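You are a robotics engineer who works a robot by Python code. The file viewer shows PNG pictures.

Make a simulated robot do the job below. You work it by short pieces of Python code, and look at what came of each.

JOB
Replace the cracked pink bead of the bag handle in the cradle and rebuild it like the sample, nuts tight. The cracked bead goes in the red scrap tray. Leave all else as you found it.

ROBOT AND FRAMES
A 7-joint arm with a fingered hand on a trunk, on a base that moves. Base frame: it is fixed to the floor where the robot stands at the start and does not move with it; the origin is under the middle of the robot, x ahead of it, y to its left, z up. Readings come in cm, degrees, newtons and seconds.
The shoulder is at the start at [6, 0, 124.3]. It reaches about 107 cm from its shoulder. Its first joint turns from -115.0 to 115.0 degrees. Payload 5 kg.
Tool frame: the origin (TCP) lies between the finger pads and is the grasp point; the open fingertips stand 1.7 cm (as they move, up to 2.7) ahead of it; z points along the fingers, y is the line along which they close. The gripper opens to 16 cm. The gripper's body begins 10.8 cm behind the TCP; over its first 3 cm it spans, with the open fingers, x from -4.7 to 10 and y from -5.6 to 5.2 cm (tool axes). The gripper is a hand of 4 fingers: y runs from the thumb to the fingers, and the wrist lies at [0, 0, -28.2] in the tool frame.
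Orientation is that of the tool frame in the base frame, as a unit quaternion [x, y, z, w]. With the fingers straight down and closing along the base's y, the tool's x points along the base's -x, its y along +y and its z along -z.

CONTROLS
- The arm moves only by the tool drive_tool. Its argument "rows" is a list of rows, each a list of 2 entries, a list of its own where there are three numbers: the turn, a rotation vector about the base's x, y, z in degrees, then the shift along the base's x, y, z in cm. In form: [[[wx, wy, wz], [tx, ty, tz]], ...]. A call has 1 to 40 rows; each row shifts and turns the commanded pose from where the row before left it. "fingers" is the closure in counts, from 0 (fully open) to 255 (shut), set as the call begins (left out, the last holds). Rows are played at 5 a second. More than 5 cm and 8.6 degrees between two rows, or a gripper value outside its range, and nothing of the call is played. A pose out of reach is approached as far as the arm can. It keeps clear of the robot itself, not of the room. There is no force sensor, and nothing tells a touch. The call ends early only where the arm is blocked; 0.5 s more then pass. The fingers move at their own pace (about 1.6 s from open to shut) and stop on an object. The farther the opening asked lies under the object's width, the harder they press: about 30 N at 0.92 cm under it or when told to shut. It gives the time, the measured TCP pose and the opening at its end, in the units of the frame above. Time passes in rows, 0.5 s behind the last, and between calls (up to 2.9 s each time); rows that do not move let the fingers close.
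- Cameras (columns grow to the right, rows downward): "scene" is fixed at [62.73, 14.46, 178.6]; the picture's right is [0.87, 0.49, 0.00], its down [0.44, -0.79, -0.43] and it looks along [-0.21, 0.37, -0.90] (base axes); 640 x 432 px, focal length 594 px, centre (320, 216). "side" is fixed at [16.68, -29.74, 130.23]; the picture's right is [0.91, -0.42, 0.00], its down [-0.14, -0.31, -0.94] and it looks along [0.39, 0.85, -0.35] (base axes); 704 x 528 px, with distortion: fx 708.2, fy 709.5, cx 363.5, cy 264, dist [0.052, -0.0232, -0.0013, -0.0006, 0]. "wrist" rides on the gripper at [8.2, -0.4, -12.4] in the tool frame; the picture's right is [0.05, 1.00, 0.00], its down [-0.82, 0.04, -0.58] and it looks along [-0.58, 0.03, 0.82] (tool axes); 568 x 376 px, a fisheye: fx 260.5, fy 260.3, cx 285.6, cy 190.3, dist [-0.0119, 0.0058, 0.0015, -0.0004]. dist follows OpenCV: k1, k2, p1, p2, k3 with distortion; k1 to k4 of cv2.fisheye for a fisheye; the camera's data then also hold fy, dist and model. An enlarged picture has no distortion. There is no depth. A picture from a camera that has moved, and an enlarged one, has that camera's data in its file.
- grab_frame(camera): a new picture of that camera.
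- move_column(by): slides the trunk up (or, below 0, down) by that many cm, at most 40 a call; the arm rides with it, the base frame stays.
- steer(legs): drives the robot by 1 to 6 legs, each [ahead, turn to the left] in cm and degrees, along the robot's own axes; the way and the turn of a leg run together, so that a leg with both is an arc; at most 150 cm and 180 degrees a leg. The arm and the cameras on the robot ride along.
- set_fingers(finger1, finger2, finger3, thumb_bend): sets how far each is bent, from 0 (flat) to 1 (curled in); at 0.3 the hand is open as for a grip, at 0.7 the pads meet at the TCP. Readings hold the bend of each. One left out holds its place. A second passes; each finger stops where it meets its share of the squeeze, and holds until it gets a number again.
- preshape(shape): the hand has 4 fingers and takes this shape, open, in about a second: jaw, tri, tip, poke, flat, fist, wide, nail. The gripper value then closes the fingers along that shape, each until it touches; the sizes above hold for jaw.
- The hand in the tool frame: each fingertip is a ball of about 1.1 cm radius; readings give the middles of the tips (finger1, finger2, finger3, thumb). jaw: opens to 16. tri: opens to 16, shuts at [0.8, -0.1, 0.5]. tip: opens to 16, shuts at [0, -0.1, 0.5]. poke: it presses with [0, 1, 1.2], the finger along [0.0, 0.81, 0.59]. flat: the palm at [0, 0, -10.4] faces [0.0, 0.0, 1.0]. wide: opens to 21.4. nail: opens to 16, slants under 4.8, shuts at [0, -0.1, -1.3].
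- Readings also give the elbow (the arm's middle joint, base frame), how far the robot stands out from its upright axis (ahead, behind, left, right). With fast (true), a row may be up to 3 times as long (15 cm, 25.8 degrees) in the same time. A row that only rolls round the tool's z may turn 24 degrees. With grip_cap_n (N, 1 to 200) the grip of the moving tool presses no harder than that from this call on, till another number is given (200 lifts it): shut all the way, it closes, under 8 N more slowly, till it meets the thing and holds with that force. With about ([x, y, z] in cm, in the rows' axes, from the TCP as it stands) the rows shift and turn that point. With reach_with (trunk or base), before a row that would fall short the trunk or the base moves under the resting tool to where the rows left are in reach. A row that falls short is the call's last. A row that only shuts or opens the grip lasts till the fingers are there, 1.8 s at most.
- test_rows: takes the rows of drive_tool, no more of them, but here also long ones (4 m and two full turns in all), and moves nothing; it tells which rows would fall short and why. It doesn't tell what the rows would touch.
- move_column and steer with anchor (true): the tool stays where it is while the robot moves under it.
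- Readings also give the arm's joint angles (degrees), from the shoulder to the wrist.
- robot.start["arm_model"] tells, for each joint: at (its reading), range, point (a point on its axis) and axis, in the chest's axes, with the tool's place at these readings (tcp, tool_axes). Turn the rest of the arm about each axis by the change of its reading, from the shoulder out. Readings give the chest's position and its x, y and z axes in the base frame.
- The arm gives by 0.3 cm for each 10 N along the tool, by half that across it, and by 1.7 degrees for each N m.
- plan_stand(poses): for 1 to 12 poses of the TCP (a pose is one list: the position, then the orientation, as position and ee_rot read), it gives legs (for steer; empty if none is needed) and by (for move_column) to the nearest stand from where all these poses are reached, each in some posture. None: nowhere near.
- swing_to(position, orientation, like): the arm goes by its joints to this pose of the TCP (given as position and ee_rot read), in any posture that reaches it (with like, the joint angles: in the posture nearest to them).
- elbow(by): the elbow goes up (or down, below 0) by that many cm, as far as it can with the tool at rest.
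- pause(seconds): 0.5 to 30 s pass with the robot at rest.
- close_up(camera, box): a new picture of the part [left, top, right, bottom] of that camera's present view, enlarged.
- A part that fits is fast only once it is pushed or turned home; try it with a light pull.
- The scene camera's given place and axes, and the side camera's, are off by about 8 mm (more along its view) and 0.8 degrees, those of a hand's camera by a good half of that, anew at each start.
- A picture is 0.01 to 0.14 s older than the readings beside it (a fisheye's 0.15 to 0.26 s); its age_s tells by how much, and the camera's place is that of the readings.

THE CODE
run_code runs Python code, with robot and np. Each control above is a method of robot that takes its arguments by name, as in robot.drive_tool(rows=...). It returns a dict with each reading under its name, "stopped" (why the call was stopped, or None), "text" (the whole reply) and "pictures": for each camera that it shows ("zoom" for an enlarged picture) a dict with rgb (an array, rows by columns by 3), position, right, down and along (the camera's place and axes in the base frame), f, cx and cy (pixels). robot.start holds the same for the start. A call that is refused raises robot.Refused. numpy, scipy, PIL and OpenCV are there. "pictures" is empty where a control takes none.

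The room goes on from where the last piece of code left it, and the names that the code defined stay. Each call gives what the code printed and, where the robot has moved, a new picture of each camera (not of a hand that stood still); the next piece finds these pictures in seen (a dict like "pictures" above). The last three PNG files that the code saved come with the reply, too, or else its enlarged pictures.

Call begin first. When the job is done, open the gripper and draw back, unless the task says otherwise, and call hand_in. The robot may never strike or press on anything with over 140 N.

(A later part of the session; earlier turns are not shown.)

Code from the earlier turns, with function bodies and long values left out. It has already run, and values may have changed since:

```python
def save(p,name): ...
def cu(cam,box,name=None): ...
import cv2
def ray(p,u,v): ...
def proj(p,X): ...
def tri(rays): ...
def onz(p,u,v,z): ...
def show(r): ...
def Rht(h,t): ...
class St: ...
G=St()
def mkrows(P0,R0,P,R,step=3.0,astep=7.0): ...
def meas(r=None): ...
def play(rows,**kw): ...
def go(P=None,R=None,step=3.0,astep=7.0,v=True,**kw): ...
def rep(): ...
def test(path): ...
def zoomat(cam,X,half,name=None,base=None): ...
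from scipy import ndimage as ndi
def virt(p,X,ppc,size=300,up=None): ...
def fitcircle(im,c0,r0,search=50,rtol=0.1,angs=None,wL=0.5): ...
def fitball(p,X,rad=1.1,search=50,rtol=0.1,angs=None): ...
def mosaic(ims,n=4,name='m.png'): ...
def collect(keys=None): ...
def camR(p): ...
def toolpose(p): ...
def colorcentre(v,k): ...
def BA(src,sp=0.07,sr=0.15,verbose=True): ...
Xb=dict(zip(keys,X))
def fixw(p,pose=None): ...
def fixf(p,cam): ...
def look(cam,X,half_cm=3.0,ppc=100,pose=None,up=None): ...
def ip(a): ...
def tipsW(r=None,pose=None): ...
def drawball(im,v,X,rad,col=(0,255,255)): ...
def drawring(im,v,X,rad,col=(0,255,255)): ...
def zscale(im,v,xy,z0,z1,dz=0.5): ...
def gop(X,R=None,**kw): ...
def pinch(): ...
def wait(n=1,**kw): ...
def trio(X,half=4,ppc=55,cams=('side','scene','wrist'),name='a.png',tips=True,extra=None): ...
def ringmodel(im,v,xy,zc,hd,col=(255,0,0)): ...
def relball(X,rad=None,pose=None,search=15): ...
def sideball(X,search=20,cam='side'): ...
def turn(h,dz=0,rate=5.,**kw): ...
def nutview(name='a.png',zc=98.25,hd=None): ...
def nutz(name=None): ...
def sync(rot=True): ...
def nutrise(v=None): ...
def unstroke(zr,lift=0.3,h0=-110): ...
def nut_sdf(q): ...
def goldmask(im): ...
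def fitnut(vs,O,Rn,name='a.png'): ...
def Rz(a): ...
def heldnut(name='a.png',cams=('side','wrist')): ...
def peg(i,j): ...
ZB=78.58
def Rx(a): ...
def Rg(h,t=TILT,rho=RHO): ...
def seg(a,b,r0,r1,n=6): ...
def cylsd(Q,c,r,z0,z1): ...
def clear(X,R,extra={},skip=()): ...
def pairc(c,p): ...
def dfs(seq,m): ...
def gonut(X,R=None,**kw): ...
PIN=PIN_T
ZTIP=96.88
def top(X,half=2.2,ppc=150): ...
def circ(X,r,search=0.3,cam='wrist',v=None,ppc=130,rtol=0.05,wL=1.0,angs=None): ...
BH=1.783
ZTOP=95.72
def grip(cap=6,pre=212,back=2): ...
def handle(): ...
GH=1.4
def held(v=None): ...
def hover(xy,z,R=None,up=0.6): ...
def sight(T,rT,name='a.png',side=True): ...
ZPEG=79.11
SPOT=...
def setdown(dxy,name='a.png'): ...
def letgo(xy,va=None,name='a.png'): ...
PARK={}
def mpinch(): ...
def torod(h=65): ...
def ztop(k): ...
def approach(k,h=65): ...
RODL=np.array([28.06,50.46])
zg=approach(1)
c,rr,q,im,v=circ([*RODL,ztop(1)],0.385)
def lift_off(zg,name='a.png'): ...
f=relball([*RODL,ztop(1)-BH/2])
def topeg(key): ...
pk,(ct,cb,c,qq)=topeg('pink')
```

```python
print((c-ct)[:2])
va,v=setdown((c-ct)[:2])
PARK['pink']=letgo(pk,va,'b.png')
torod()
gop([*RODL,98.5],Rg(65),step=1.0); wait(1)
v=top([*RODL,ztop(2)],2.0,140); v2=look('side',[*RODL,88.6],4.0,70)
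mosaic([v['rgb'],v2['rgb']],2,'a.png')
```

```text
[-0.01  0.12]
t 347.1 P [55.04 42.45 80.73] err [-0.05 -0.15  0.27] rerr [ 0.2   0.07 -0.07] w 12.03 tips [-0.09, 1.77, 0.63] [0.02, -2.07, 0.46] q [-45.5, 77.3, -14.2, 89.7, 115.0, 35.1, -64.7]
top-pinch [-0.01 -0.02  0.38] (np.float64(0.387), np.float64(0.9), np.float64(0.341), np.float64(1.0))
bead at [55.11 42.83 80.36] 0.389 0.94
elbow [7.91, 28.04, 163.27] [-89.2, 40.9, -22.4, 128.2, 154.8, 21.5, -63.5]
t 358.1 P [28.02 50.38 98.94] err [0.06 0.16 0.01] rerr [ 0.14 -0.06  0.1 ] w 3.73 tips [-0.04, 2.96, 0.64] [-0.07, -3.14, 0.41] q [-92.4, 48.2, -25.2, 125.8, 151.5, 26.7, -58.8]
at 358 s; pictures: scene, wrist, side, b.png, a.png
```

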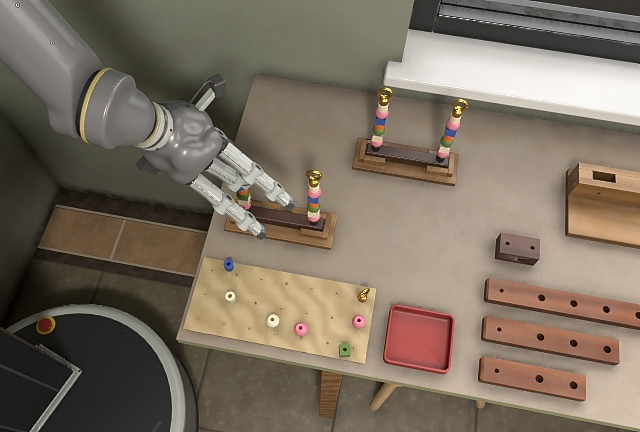

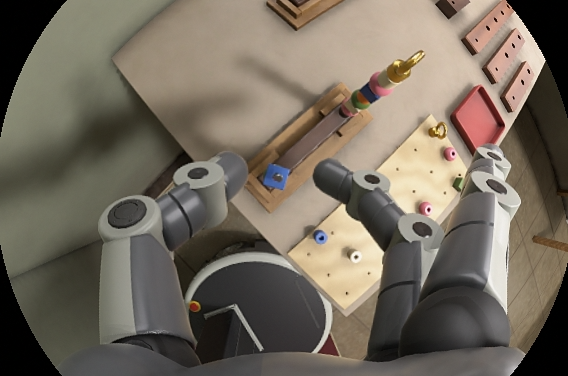

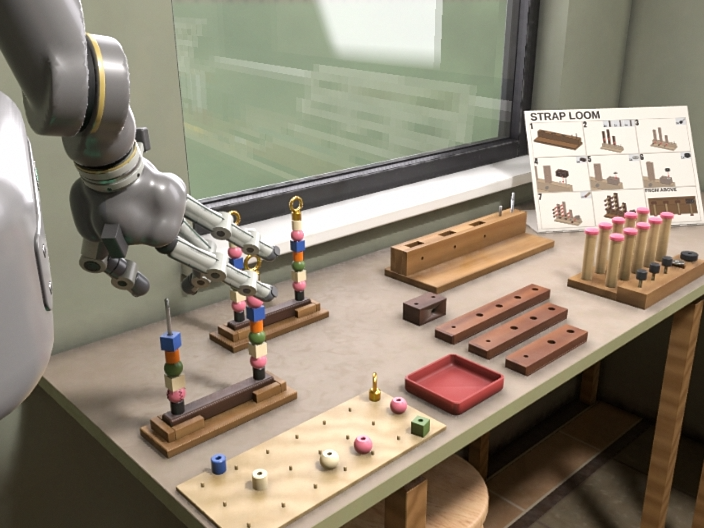

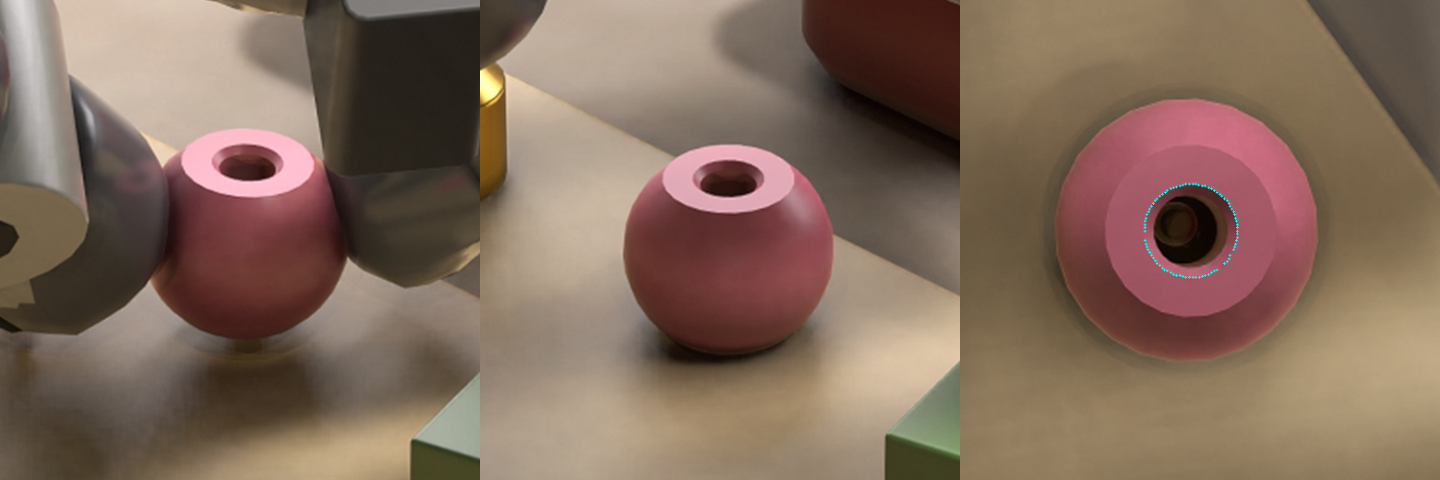

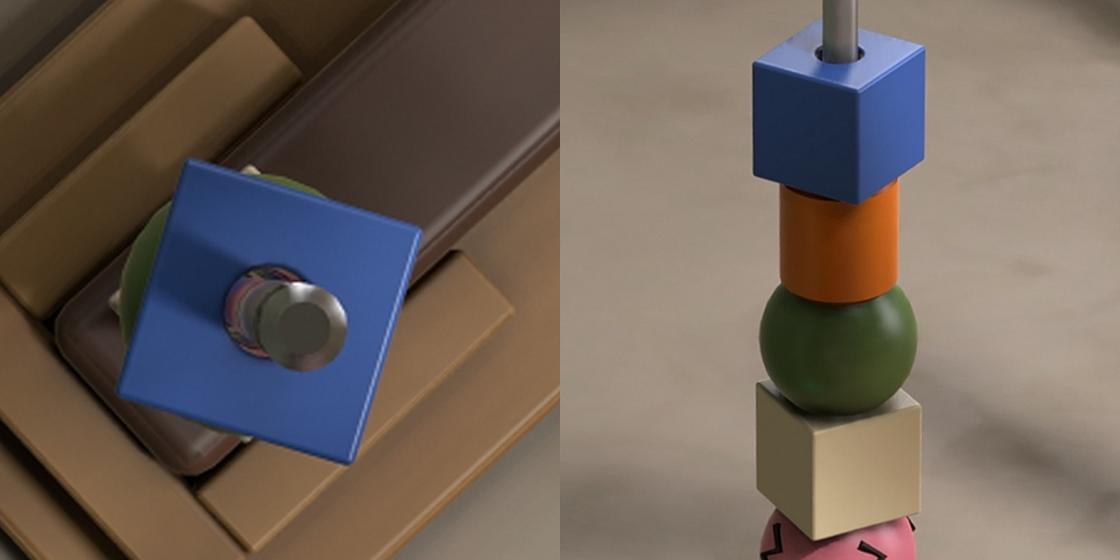

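```python
cs=np.array([onz(v,*p,ztop(2)) for p in [(187,158),(423,227),(351,466),(116,396)]])
e=np.diff(np.vstack([cs,cs[:1]]),axis=0); print(np.degrees(np.arctan2(e[:,1],e[:,0]))%90,np.linalg.norm(e,axis=1),cs.mean(0)-pinch())
hb=float(np.mean(np.degrees(np.arctan2(e[:,1],e[:,0]))%90)); print(hb)
for hh in (hb,30,20): test([(np.r_[RODL,99],Rg(hh)),(np.r_[RODL,85],Rg(hh)),(np.r_[RODL,102],Rg(hh))])
GH=1.5
def sqfit(X,color,v=None,ppc=140):
    v=v or top(X,2.0,ppc)
    lab=cv2.cvtColor(v['rgb'],cv2.COLOR_RGB2LAB).astype(float)
    m=color(lab); m=ndi.binary_opening(m,iterations=2)
    l,n=ndi.label(m); m=l==(1+np.argmax(ndi.sum(m,l,range(1,n+1))))
    ys,xs=np.nonzero(m); hull=cv2.convexHull(np.c_[xs,ys].astype(np.float32))[:,0]
    W=np.array([onz(v,*p,X[2])[:2] for p in hull]); (cx,cy),(w,h),a=cv2.minAreaRect((W-X[:2]).astype(np.float32)*100)
    return np.array([X[0]+cx/100,X[1]+cy/100,X[2]]),w/100,h/100,a%90,v
isblue=lambda lab:lab[...,2]<112
zg=approach(2,hb)
c,w,h,a,v=sqfit(np.r_[RODL,ztop(2)],isblue); print(c-pinch(),w,h,a)
vs=trio([*RODL,zg],cams=('side','wrist'),half=3.6,ppc=70,name='b.png')
```

```text
[49.85 49.28 49.37 49.47] [1.76 1.79 1.75 1.77] [-0.16 -0.18 -6.35]
49.491870578707136
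every row is in reach
fingertips at the last pose, as now bent (base frame): [[38.5, 44.0, 105.1], [30.5, 48.9, 101.6], [35.2, 39.9, 102.2], [25.8, 52.9, 101.5]]
would fall short: row 1, 2, 3 (row 1: the arm would meet the robot's body; short by 0.1 cm and 14.0 degrees; another posture of the arm reaches the last pose; with reach_with the robot looks for a place from which the rows are in reach)
fingertips at the last pose, as now bent (base frame): [[35.6, 40.9, 105.1], [29.8, 48.2, 101.6], [31.2, 38.1, 102.2], [26.7, 53.5, 101.5]]
would fall short: row 1, 2, 3 (row 1: the arm would meet the robot's body; short by 0.1 cm and 23.0 degrees; another posture of the arm reaches the last pose; with reach_with the robot looks for a place from which the rows are in reach)
fingertips at the last pose, as now bent (base frame): [[33.8, 39.7, 105.1], [29.3, 48.0, 101.6], [29.0, 37.7, 102.2], [27.2, 53.7, 101.5]]
measured pinch [28.01 50.46 92.  ] goal [28.06 50.46] 91.87
[ 0.02 -0.08  0.15] 1.7697248840332032 1.7664654541015625 49.1956672668457
at 363 s; pictures: scene, wrist, side, b.png
```

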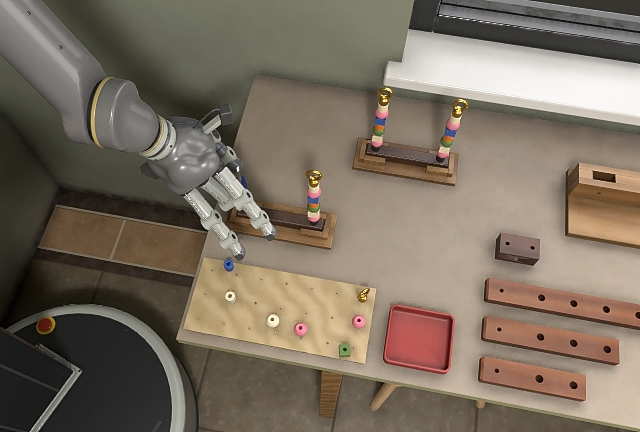

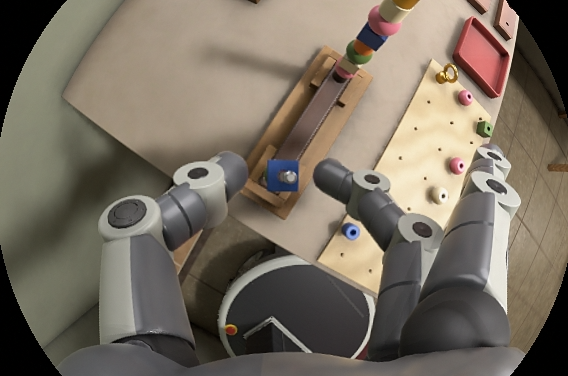

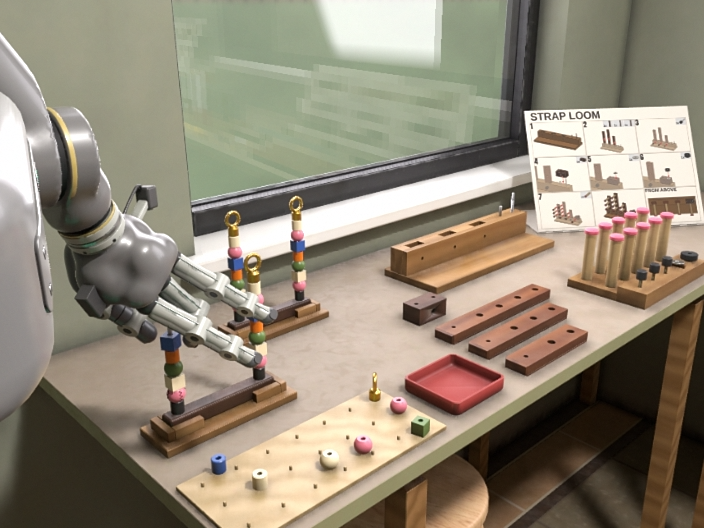

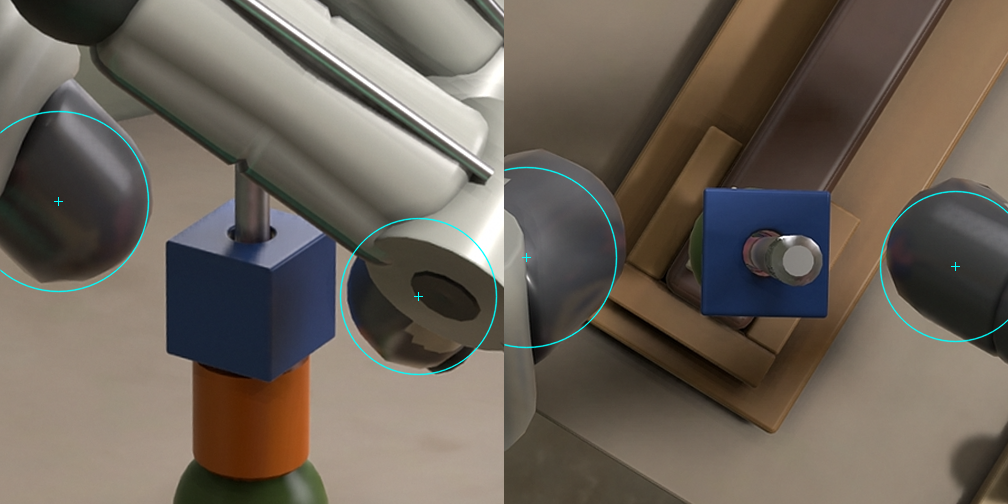

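```python
go(G.P+[0.01,-0.05,-0.13],v=False); wait(1)
grip()
lift_off(zg)
```

```text
grip w 1.27 tips [[2.91, 11.84, -1.01], [0.04, 1.64, 0.72], [-2.95, 11.88, -0.99], [0.09, -2.07, 0.35]] [0.07, 0.67, 0.07, 0.66]
z 92.9 handle [-0.07  0.01  0.49] | z 95.3 handle [-0.07  0.02  0.63] | z 97.7 handle [-0.07  0.01  0.63] | z 99.4 handle [-0.05 -0.01  0.58] | 
top-pinch [-0.13  0.07  0.28] tilt(bottom-top) [-0.02  0.02] (np.float64(0.359), np.float64(0.68), np.float64(0.316), np.float64(0.68)) target seen [27.98 50.42 96.76] 0.245 0.76 miss [ 0.1  -0.07]
at 376 s; pictures: scene, wrist, side, a.png
```

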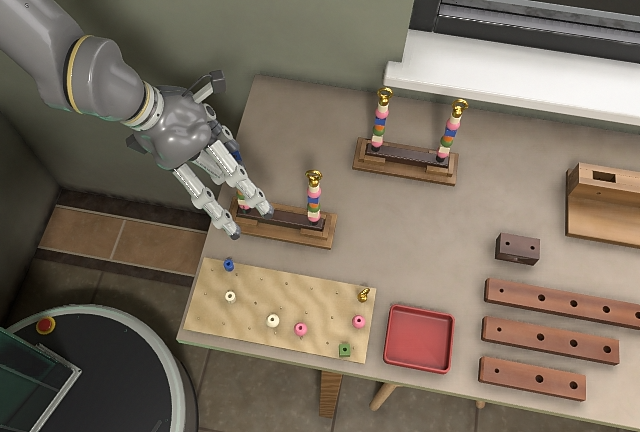

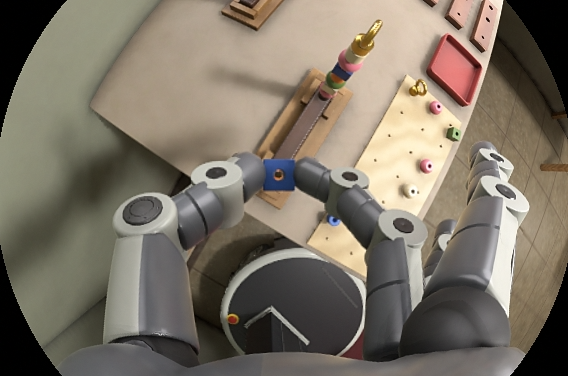

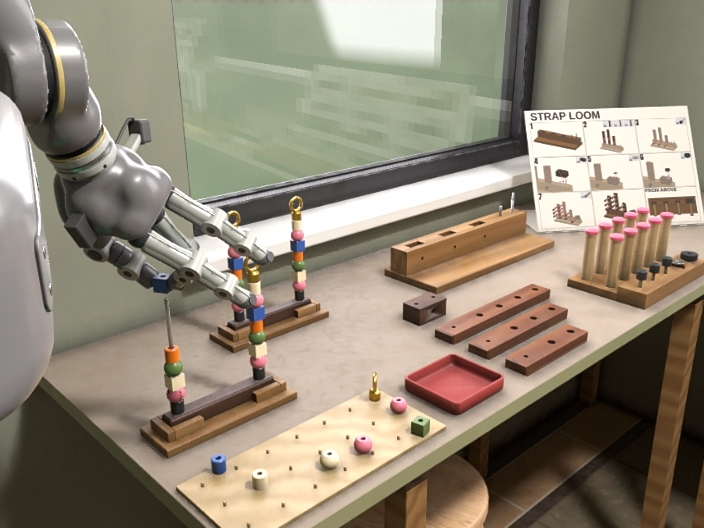

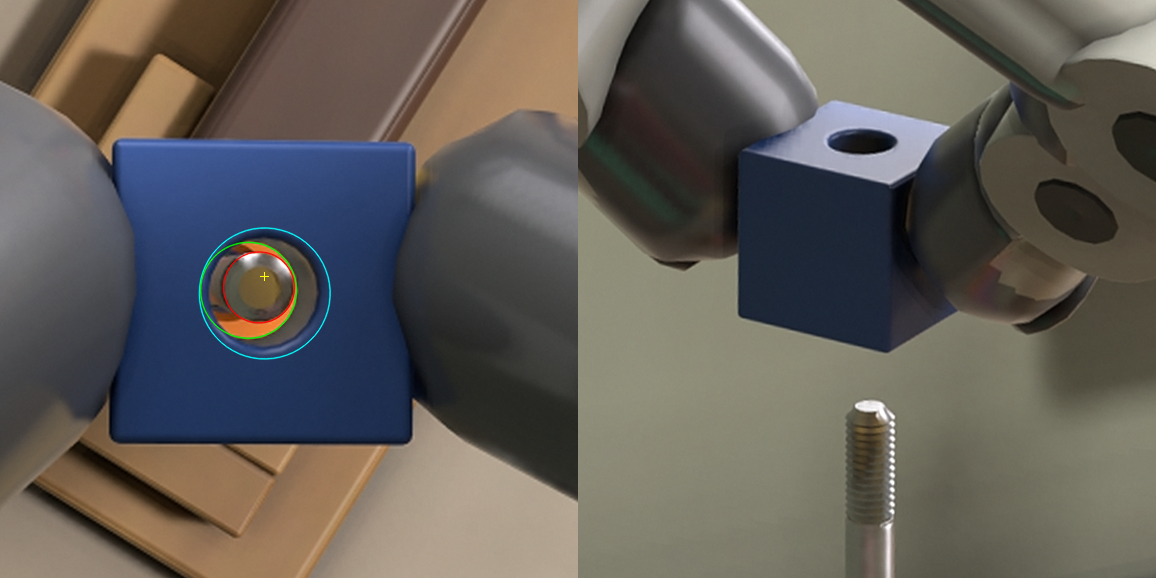

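```python
def setdown(dxy,zrel=None):
    X=pinch(); xy=X[:2]+dxy
    gop([*xy,X[2]-0.15],v=False); gop([*xy,zrel or ZB+1.65],step=0.2,v=False); wait(1); rep()
    va=look('side',[*xy,ZB+1],2.6,90); ct,cb,q,v=held(); print('top-pinch',ct-pinch(),q)
    return va,v
pk,(ct,cb,c,qq)=topeg('blue'); print((c-ct)[:2])
```

```text
t 382.9 P [39.51 32.66 81.53] err [-0.08  0.17 -0.01] rerr [ 0.06 -0.04  0.24] w 12.98 tips [0.04, 1.64, 0.72] [0.09, -2.07, 0.35] q [-62.7, 79.4, -28.1, 117.2, 118.7, 69.1, -92.3]
(array([-0.03,  0.12, -0.03]), array([-0.  , -0.03,  0.21]))
top-pinch [-0.15  0.    0.28] tilt(bottom-top) [ 0.04 -0.  ] (np.float64(0.359), np.float64(0.7), np.float64(0.324), np.float64(0.6)) target seen [39.54 32.73 79.01] 0.17 0.61 miss [ 0.07 -0.13]
[ 0.11 -0.13]
at 383 s; pictures: scene, wrist, side, a.png
```

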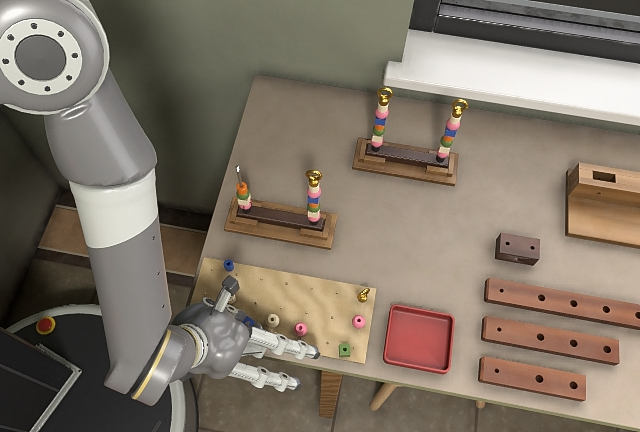

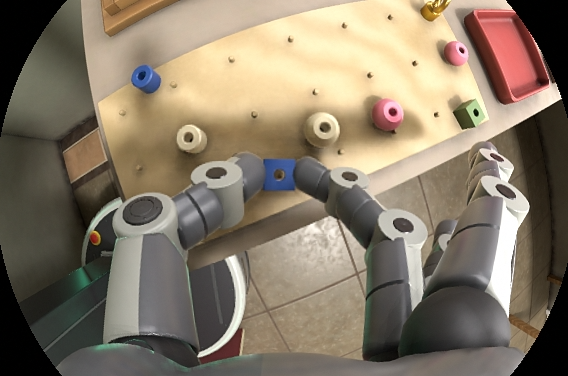

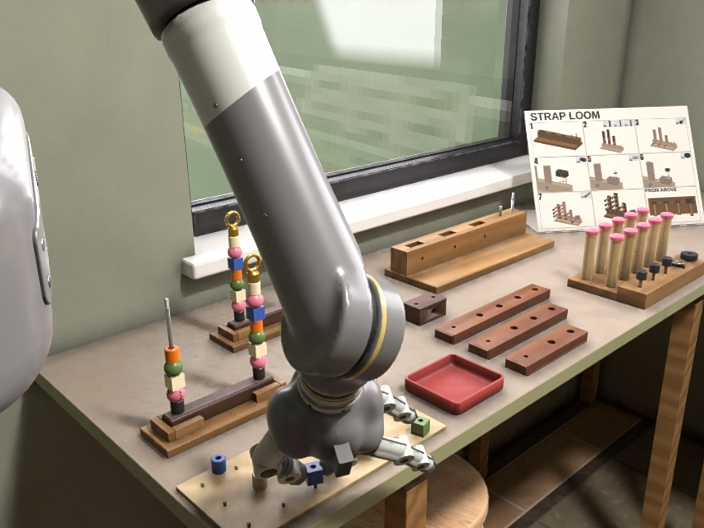

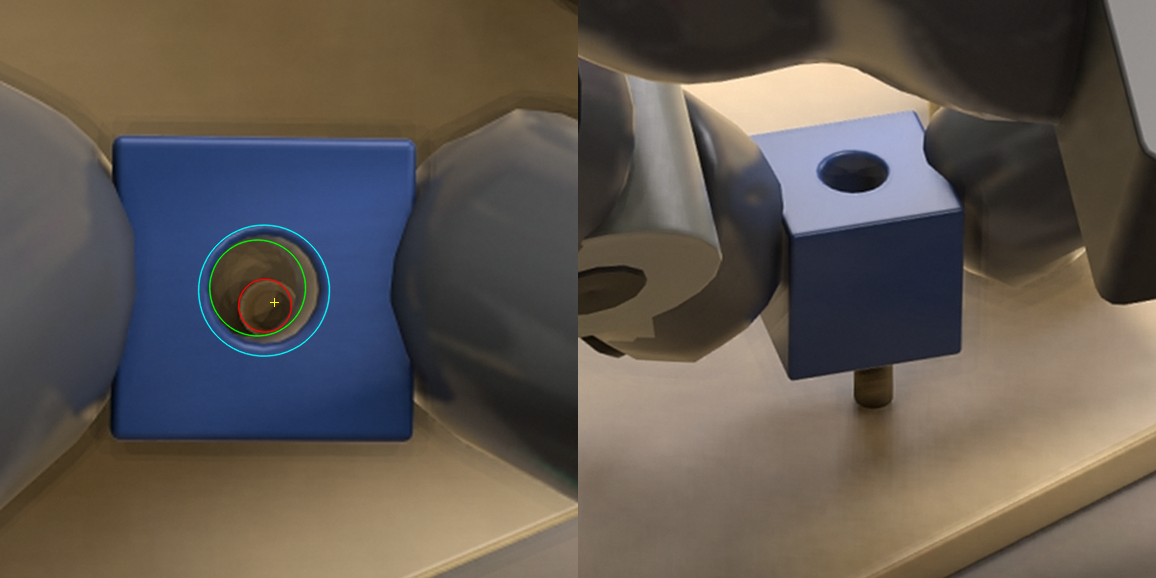

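```python
va,v=setdown(np.array([0.09,-0.12]))
PARK['blue']=letgo(pk,va,'b.png')
torod()
zg=approach(3,65)
c,rr,q,im,v=circ([*RODL,ztop(3)-0.1],0.85,search=0.3); print(c-pinch(),rr,q)
v2=look('side',[*RODL,zg],2.6,100); mosaic([im,v2['rgb']],2,'a.png')
```

```text
t 385.1 P [39.72 32.38 80.69] err [ 0.07 -0.1   0.03] rerr [-0.02  0.04  0.26] w 13.34 tips [0.04, 1.64, 0.72] [0.09, -2.07, 0.35] q [-62.2, 80.4, -27.9, 116.3, 118.9, 69.3, -92.6]
top-pinch [-0.13  0.02  0.28] (np.float64(0.35), np.float64(0.5), np.float64(0.298), np.float64(0.57))
bead at [39.62 32.77 80.36] 0.34 0.54
elbow [6.64, 28.39, 162.95] [-92.5, 41.5, -25.6, 128.3, 149.9, 22.3, -57.5]
measured pinch [27.97 50.41 90.04] goal [28.06 50.46] 90.09
[0.05 0.15 0.23] 0.8406800862688029 0.8333333333333334
at 400 s; pictures: scene, wrist, side, b.png, a.png
```

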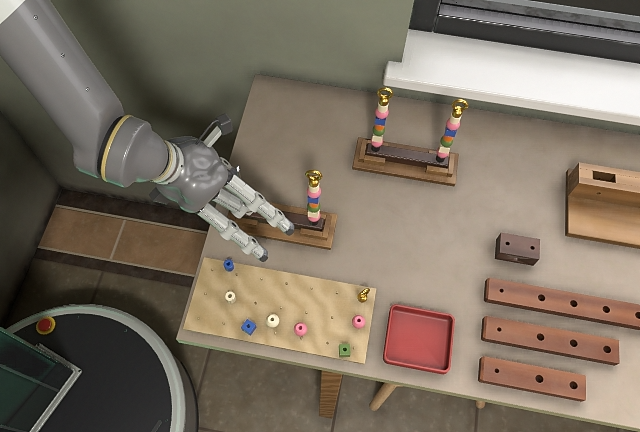

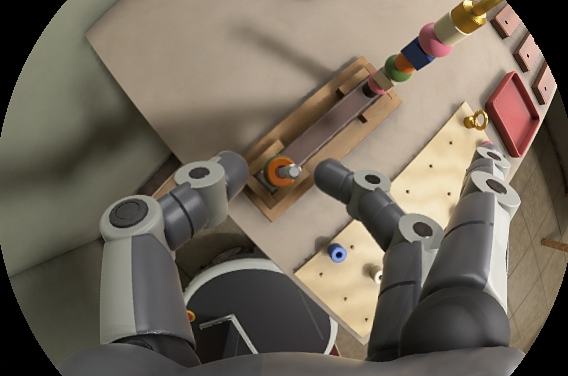

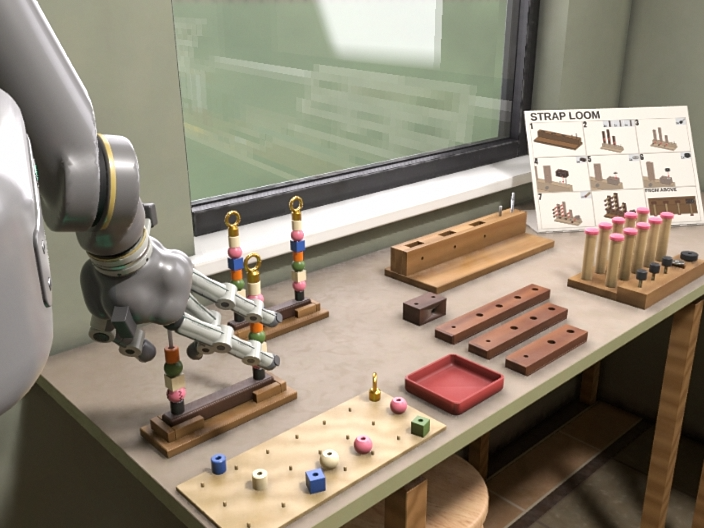

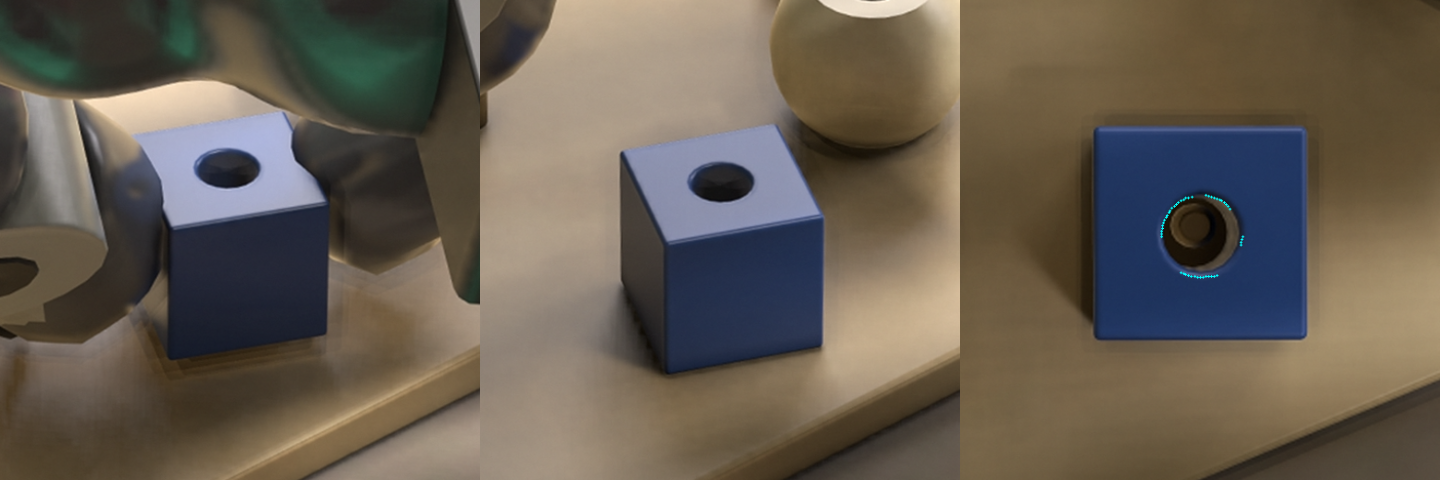

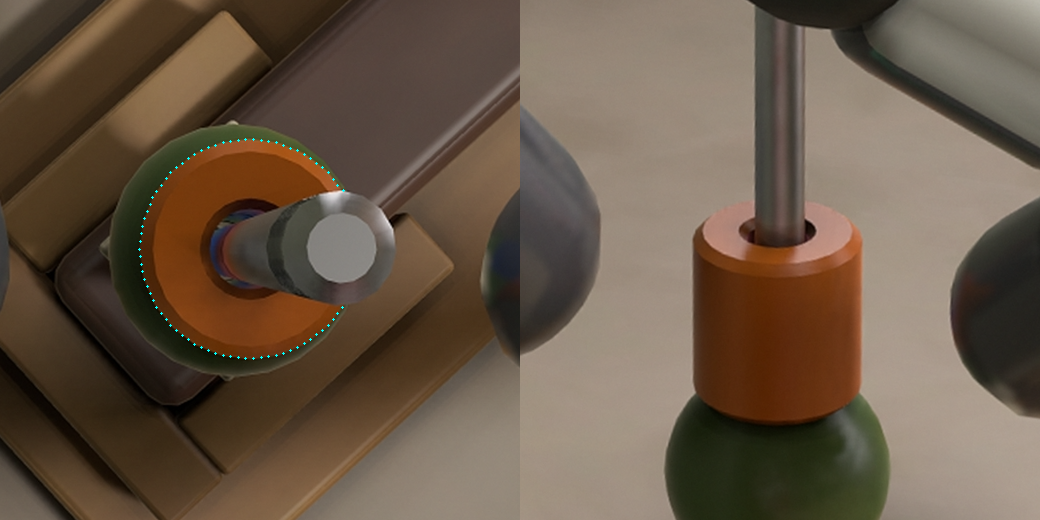

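```python
def centre(measure,tol=0.07,n=3):
    for i in range(n):
        d=measure()[:2]-pinch()[:2]; print('off',d,end='; ')
        if np.linalg.norm(d)<tol: break
        if np.linalg.norm(d)>0.6: raise RuntimeError('large offset')
        go(G.P+np.r_[d*0.8,0],v=False); wait(1)
    print()
centre(lambda:circ([*RODL,ztop(3)-0.1],0.85,search=0.3)[0])
grip()
ok=lift_off(zg,'b.png')
if ok: pk,(ct,cb,c,qq)=topeg('orange'); print((c-ct)[:2])
```

```text
off [0.05 0.15]; off [ 0.01 -0.01]; 
grip w 1.09 tips [[2.98, 12.05, -1.19], [0.0, 1.55, 0.55], [-3.04, 11.95, -1.05], [0.03, -1.92, 0.34]] [0.05, 0.68, 0.07, 0.67]
z 91.1 handle [-0.57  0.39  0.39] | z 93.5 handle [-0.5   0.41  0.63] | HANDLE LIFTS
at 408 s; pictures: scene, wrist, side, 661_zoom.png, 663_zoom.png, 665_zoom.png
```

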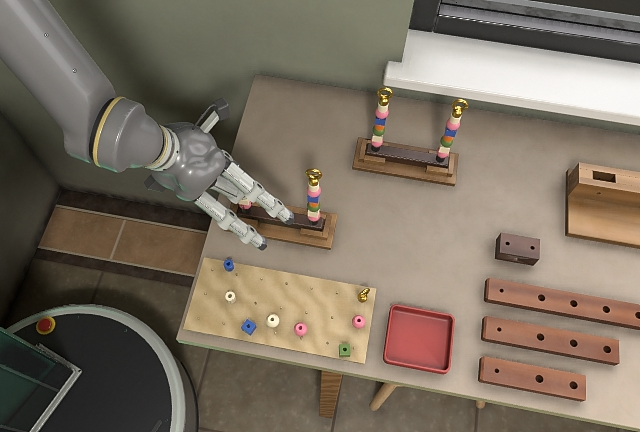

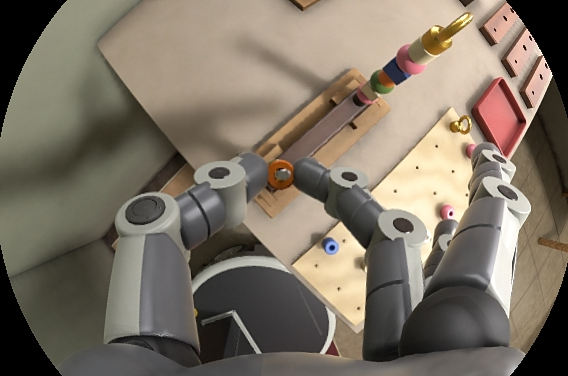

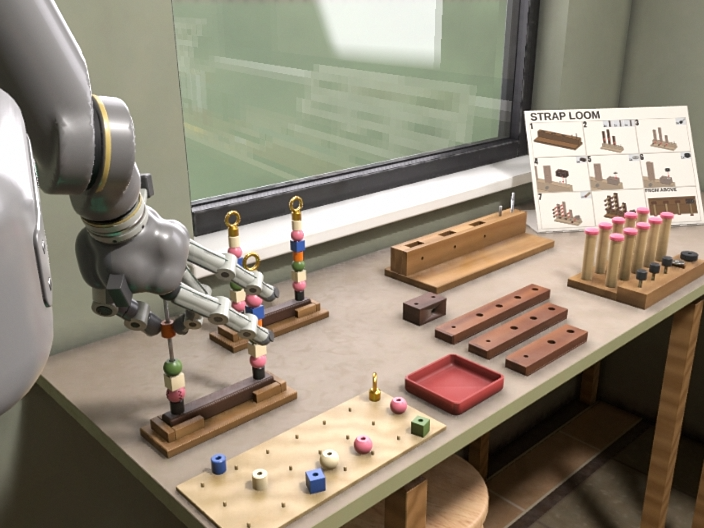

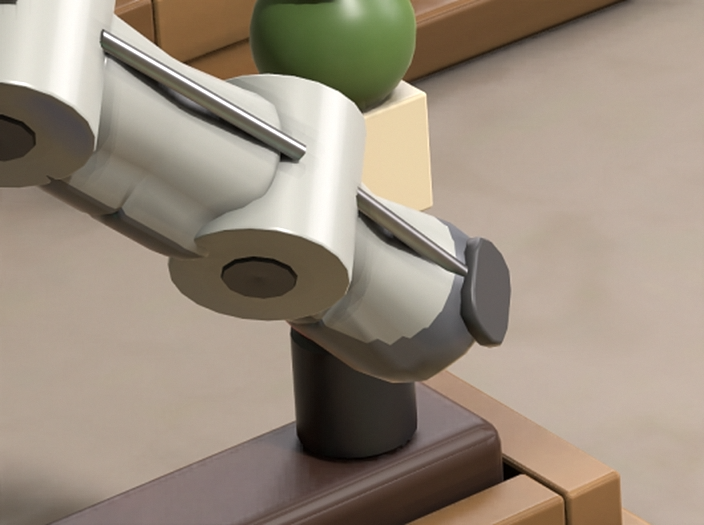

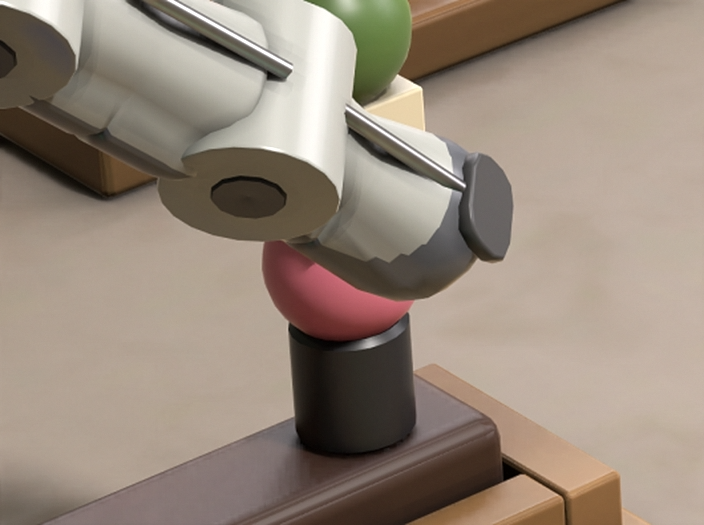

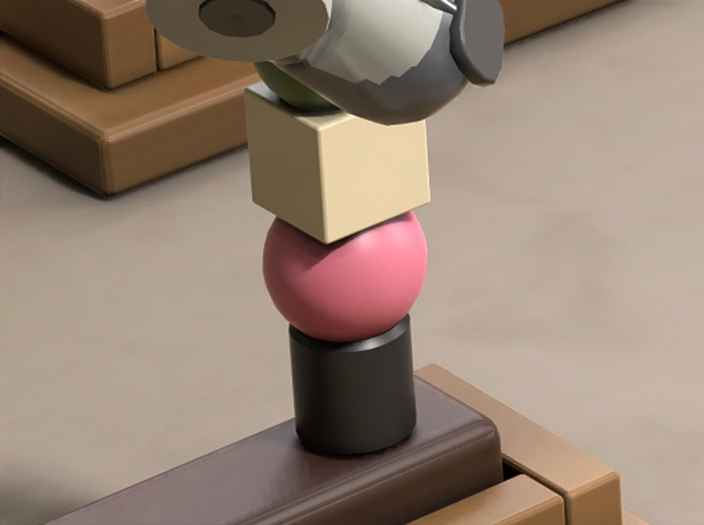

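```python
Xb['lowL']=np.array([28.11,50.47,84.08])
print('lowR',sideball(Xb['lowR']),'lowL',sideball(Xb['lowL']),'greenL',sideball(Xb['greenL']),'pinkR',sideball(Xb['pinkR']))
rep()
vs=trio([*RODL,93.5],cams=('side','wrist'),half=3.0,ppc=90,tips=False)
```

```text
lowR [-0.1   0.05  0.62] lowL [-0.11  0.05  0.57] greenL [-0.14  0.04  0.74] pinkR [-0.21 -0.05  0.31]
t 408.4 P [27.78 50.3  93.86] err [-0.13 -0.   -0.01] rerr [ 0.12 -0.1   0.25] w 12.95 tips [0.02, 1.55, 0.73] [0.03, -1.92, 0.34] q [-92.7, 56.7, -24.6, 122.8, 153.6, 32.3, -60.6]
at 408 s; pictures: a.png
```

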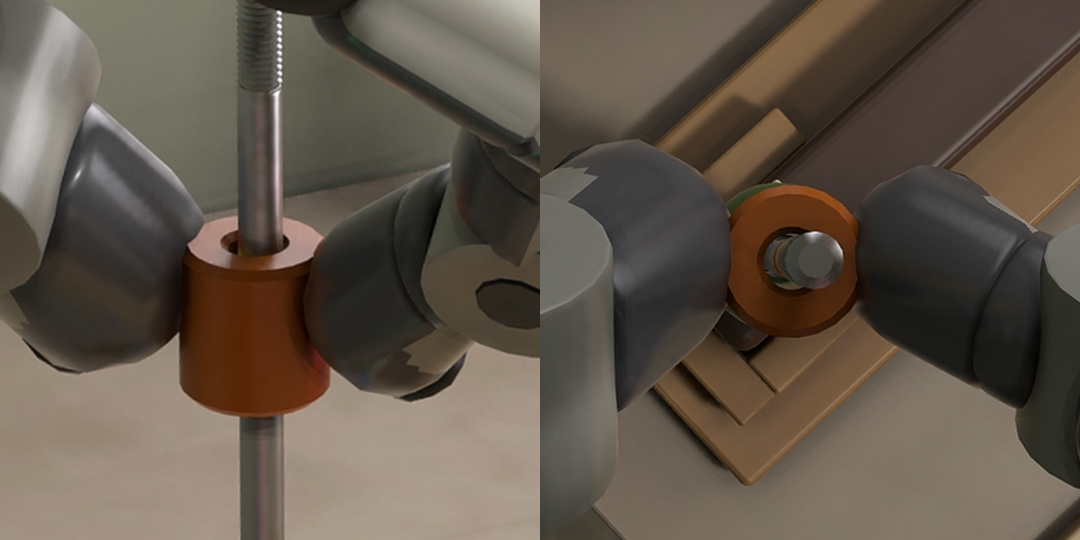

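```python
def hstate():
    a=sideball(Xb['lowR'],search=25); b=sideball(Xb['lowL'],search=25) if G.lowL else np.zeros(3)
    return a,b
G.lowL=True
def lift_off(z,name='a.png',first=1.0):
    zend=ZTIP+GH+1.0; dz=first
    while z<zend-1e-6:
        dz=min(zend-z,dz); go(G.P+[0,0,dz],step=0.3,v=False); z+=dz; dz=2.4
        a,b=hstate(); print('z',round(z,1),a,b,end=' | ')
        if (b[2]>0.45 and b[1]>0.3) or (a[2]>0.5 and a[1]>0.3): print('HANDLE LIFTS'); return False
    wait(1); print()
    ct,cb,c,qq=sight([*RODL,ZTIP-0.12],0.25,name); return True
go(G.P+[0.12,-0.03,0.3],v=False)
ok=lift_off(pinch()[2],'b.png')
if ok: pk,(ct,cb,c,qq)=topeg('orange'); print((c-ct)[:2])
```

```text
z 94.7 [-0.07 -0.01  0.59] [-0.08  0.03  0.54] | z 97.1 [-0.07 -0.02  0.6 ] [-0.08  0.03  0.53] | z 99.4 [-0.07 -0.02  0.6 ] [-0.08  0.02  0.53] | 
top-pinch [-0.1   0.01  0.28] tilt(bottom-top) [-0.  0.] (np.float64(0.389), np.float64(0.98), np.float64(0.306), np.float64(0.53)) target seen [28.06 50.51 96.76] 0.247 0.86 miss [ 0.02 -0.01]
t 421.5 P [35.05 31.07 81.43] err [-0.2  -0.   -0.11] rerr [0.13 0.03 0.39] w 12.96 tips [-0.01, 1.46, 0.55] [0.03, -1.92, 0.34] q [-72.1, 79.2, -23.7, 127.3, 141.9, 69.6, -85.2]
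(array([-0.24, -0.02, -0.14]), array([0.12, 0.02, 0.37]))
top-pinch [-0.09  0.02  0.28] tilt(bottom-top) [ 0.04 -0.03] (np.float64(0.389), np.float64(0.99), np.float64(0.315), np.float64(0.62)) target seen [35.28 31.28 79.01] 0.194 0.63 miss [ 0.22 -0.  ]
[ 0.26 -0.04]
at 422 s; pictures: scene, wrist, side, b.png, a.png
```

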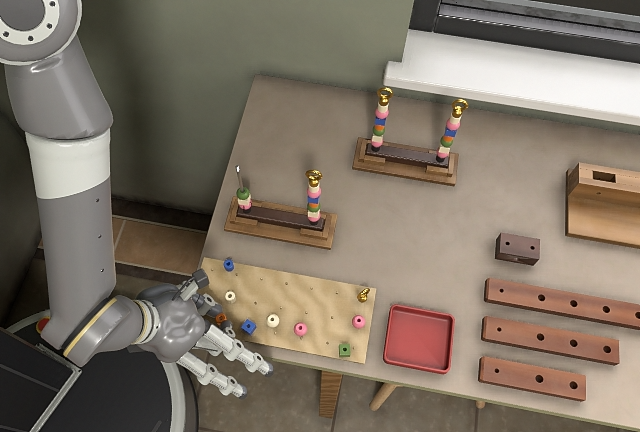

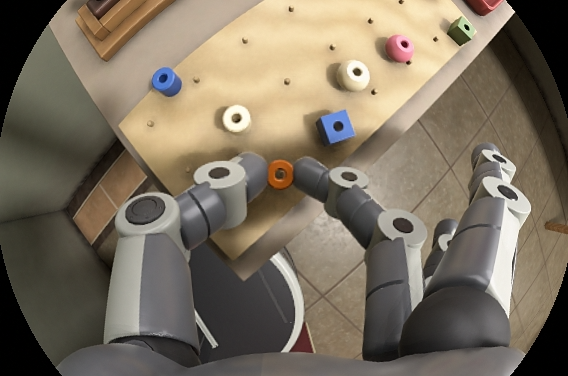

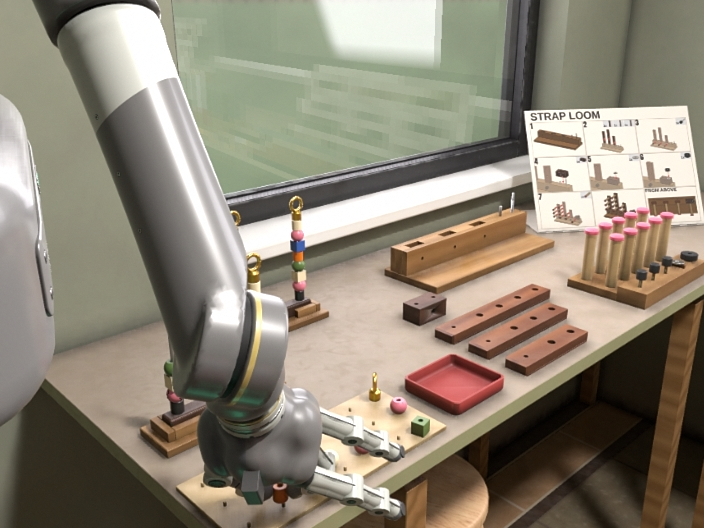

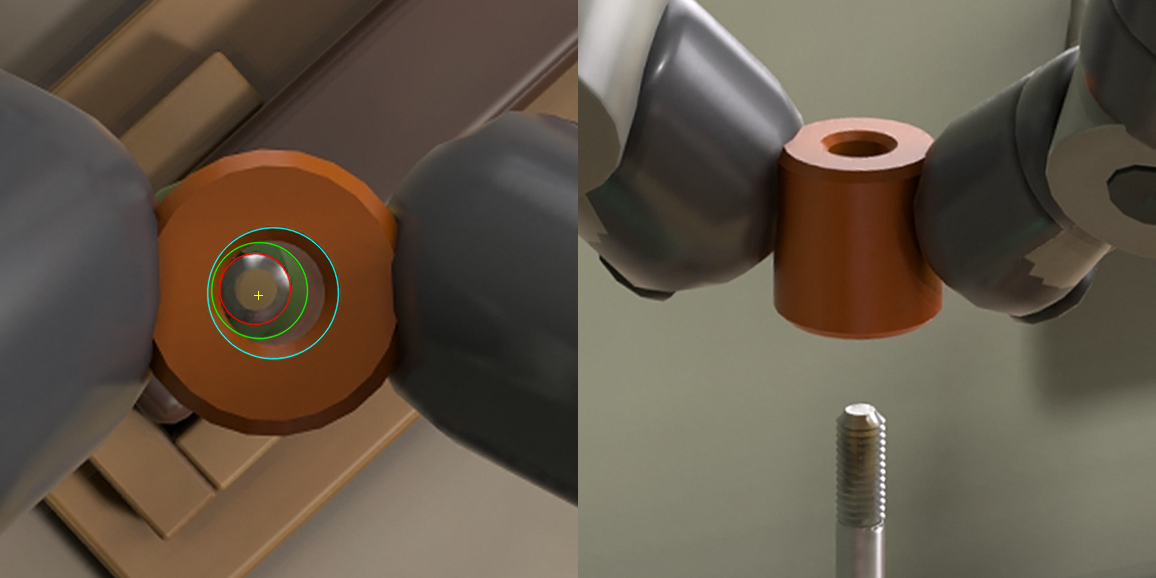

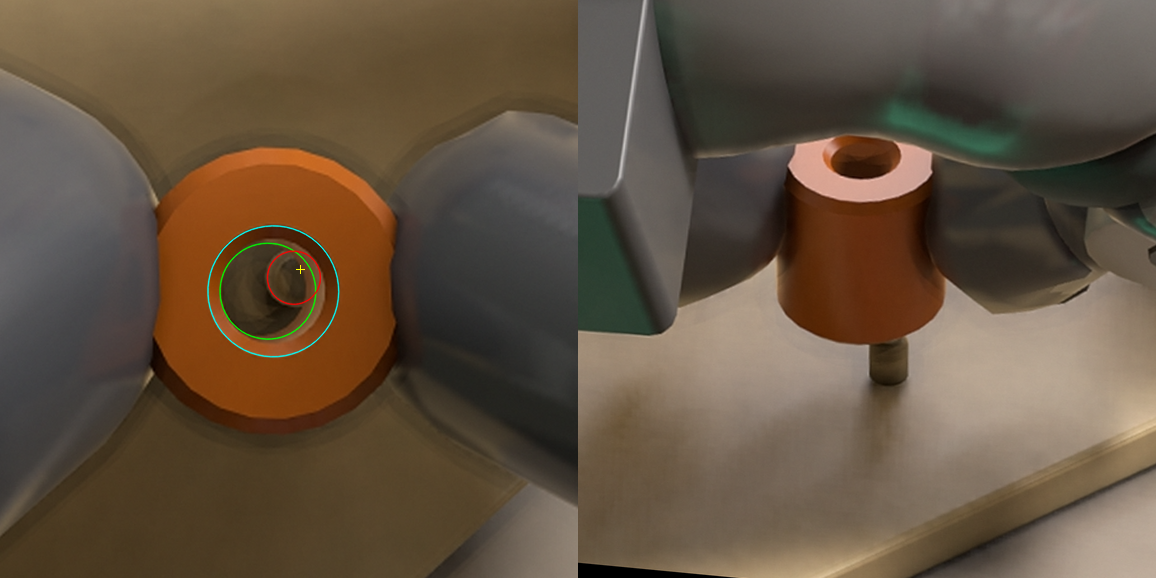

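```python
go(G.P+[0.25,-0.03,0],v=False); wait(1)
ct,cb,c,qq=sight([*pk,ZPEG-0.1],0.18,'c.png',side=False); d=(c-ct)[:2]
assert np.linalg.norm(d)<0.15
va,v=setdown(d*0.7)
PARK['orange']=letgo(pk,va,'b.png')
PIN=np.array([0,-0.11,0.5]); RODL=np.array([28.05,50.48])
torod()
zg=approach(4,65)
f=relball([*RODL,ztop(4)-BH/2]); print(f['X']-pinch(),f['q'])
v2=look('side',[*RODL,zg],2.6,100); mosaic([cv2.resize(f['im'],(520,520)),v2['rgb']],2,'a.png')
```

```text
top-pinch [-0.09  0.02  0.28] tilt(bottom-top) [ 0.07 -0.05] (np.float64(0.389), np.float64(0.99), np.float64(0.343), np.float64(0.88)) target seen [35.2  31.21 79.01] 0.198 0.77 miss [-0.14 -0.03]
t 424.1 P [35.32 31.05 80.73] err [0.11 0.08 0.07] rerr [0.13 0.03 0.39] w 12.96 tips [-0.01, 1.46, 0.55] [0.03, -1.92, 0.34] q [-71.7, 80.2, -23.6, 126.2, 141.9, 69.6, -85.2]
top-pinch [-0.09  0.02  0.28] (np.float64(0.389), np.float64(0.98), np.float64(0.307), np.float64(0.62))
bead at [35.37 31.24 80.36] 0.383 0.97
elbow [8.03, 27.73, 163.33] [-88.8, 40.3, -22.0, 128.2, 154.6, 20.9, -63.5]
measured pinch [28.1  50.53 88.3 ] goal [28.05 50.48] 88.3
[-0.12 -0.03 -0.89] 0.6555555555555556
at 438 s; pictures: scene, wrist, side, c.png, b.png, a.png
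```

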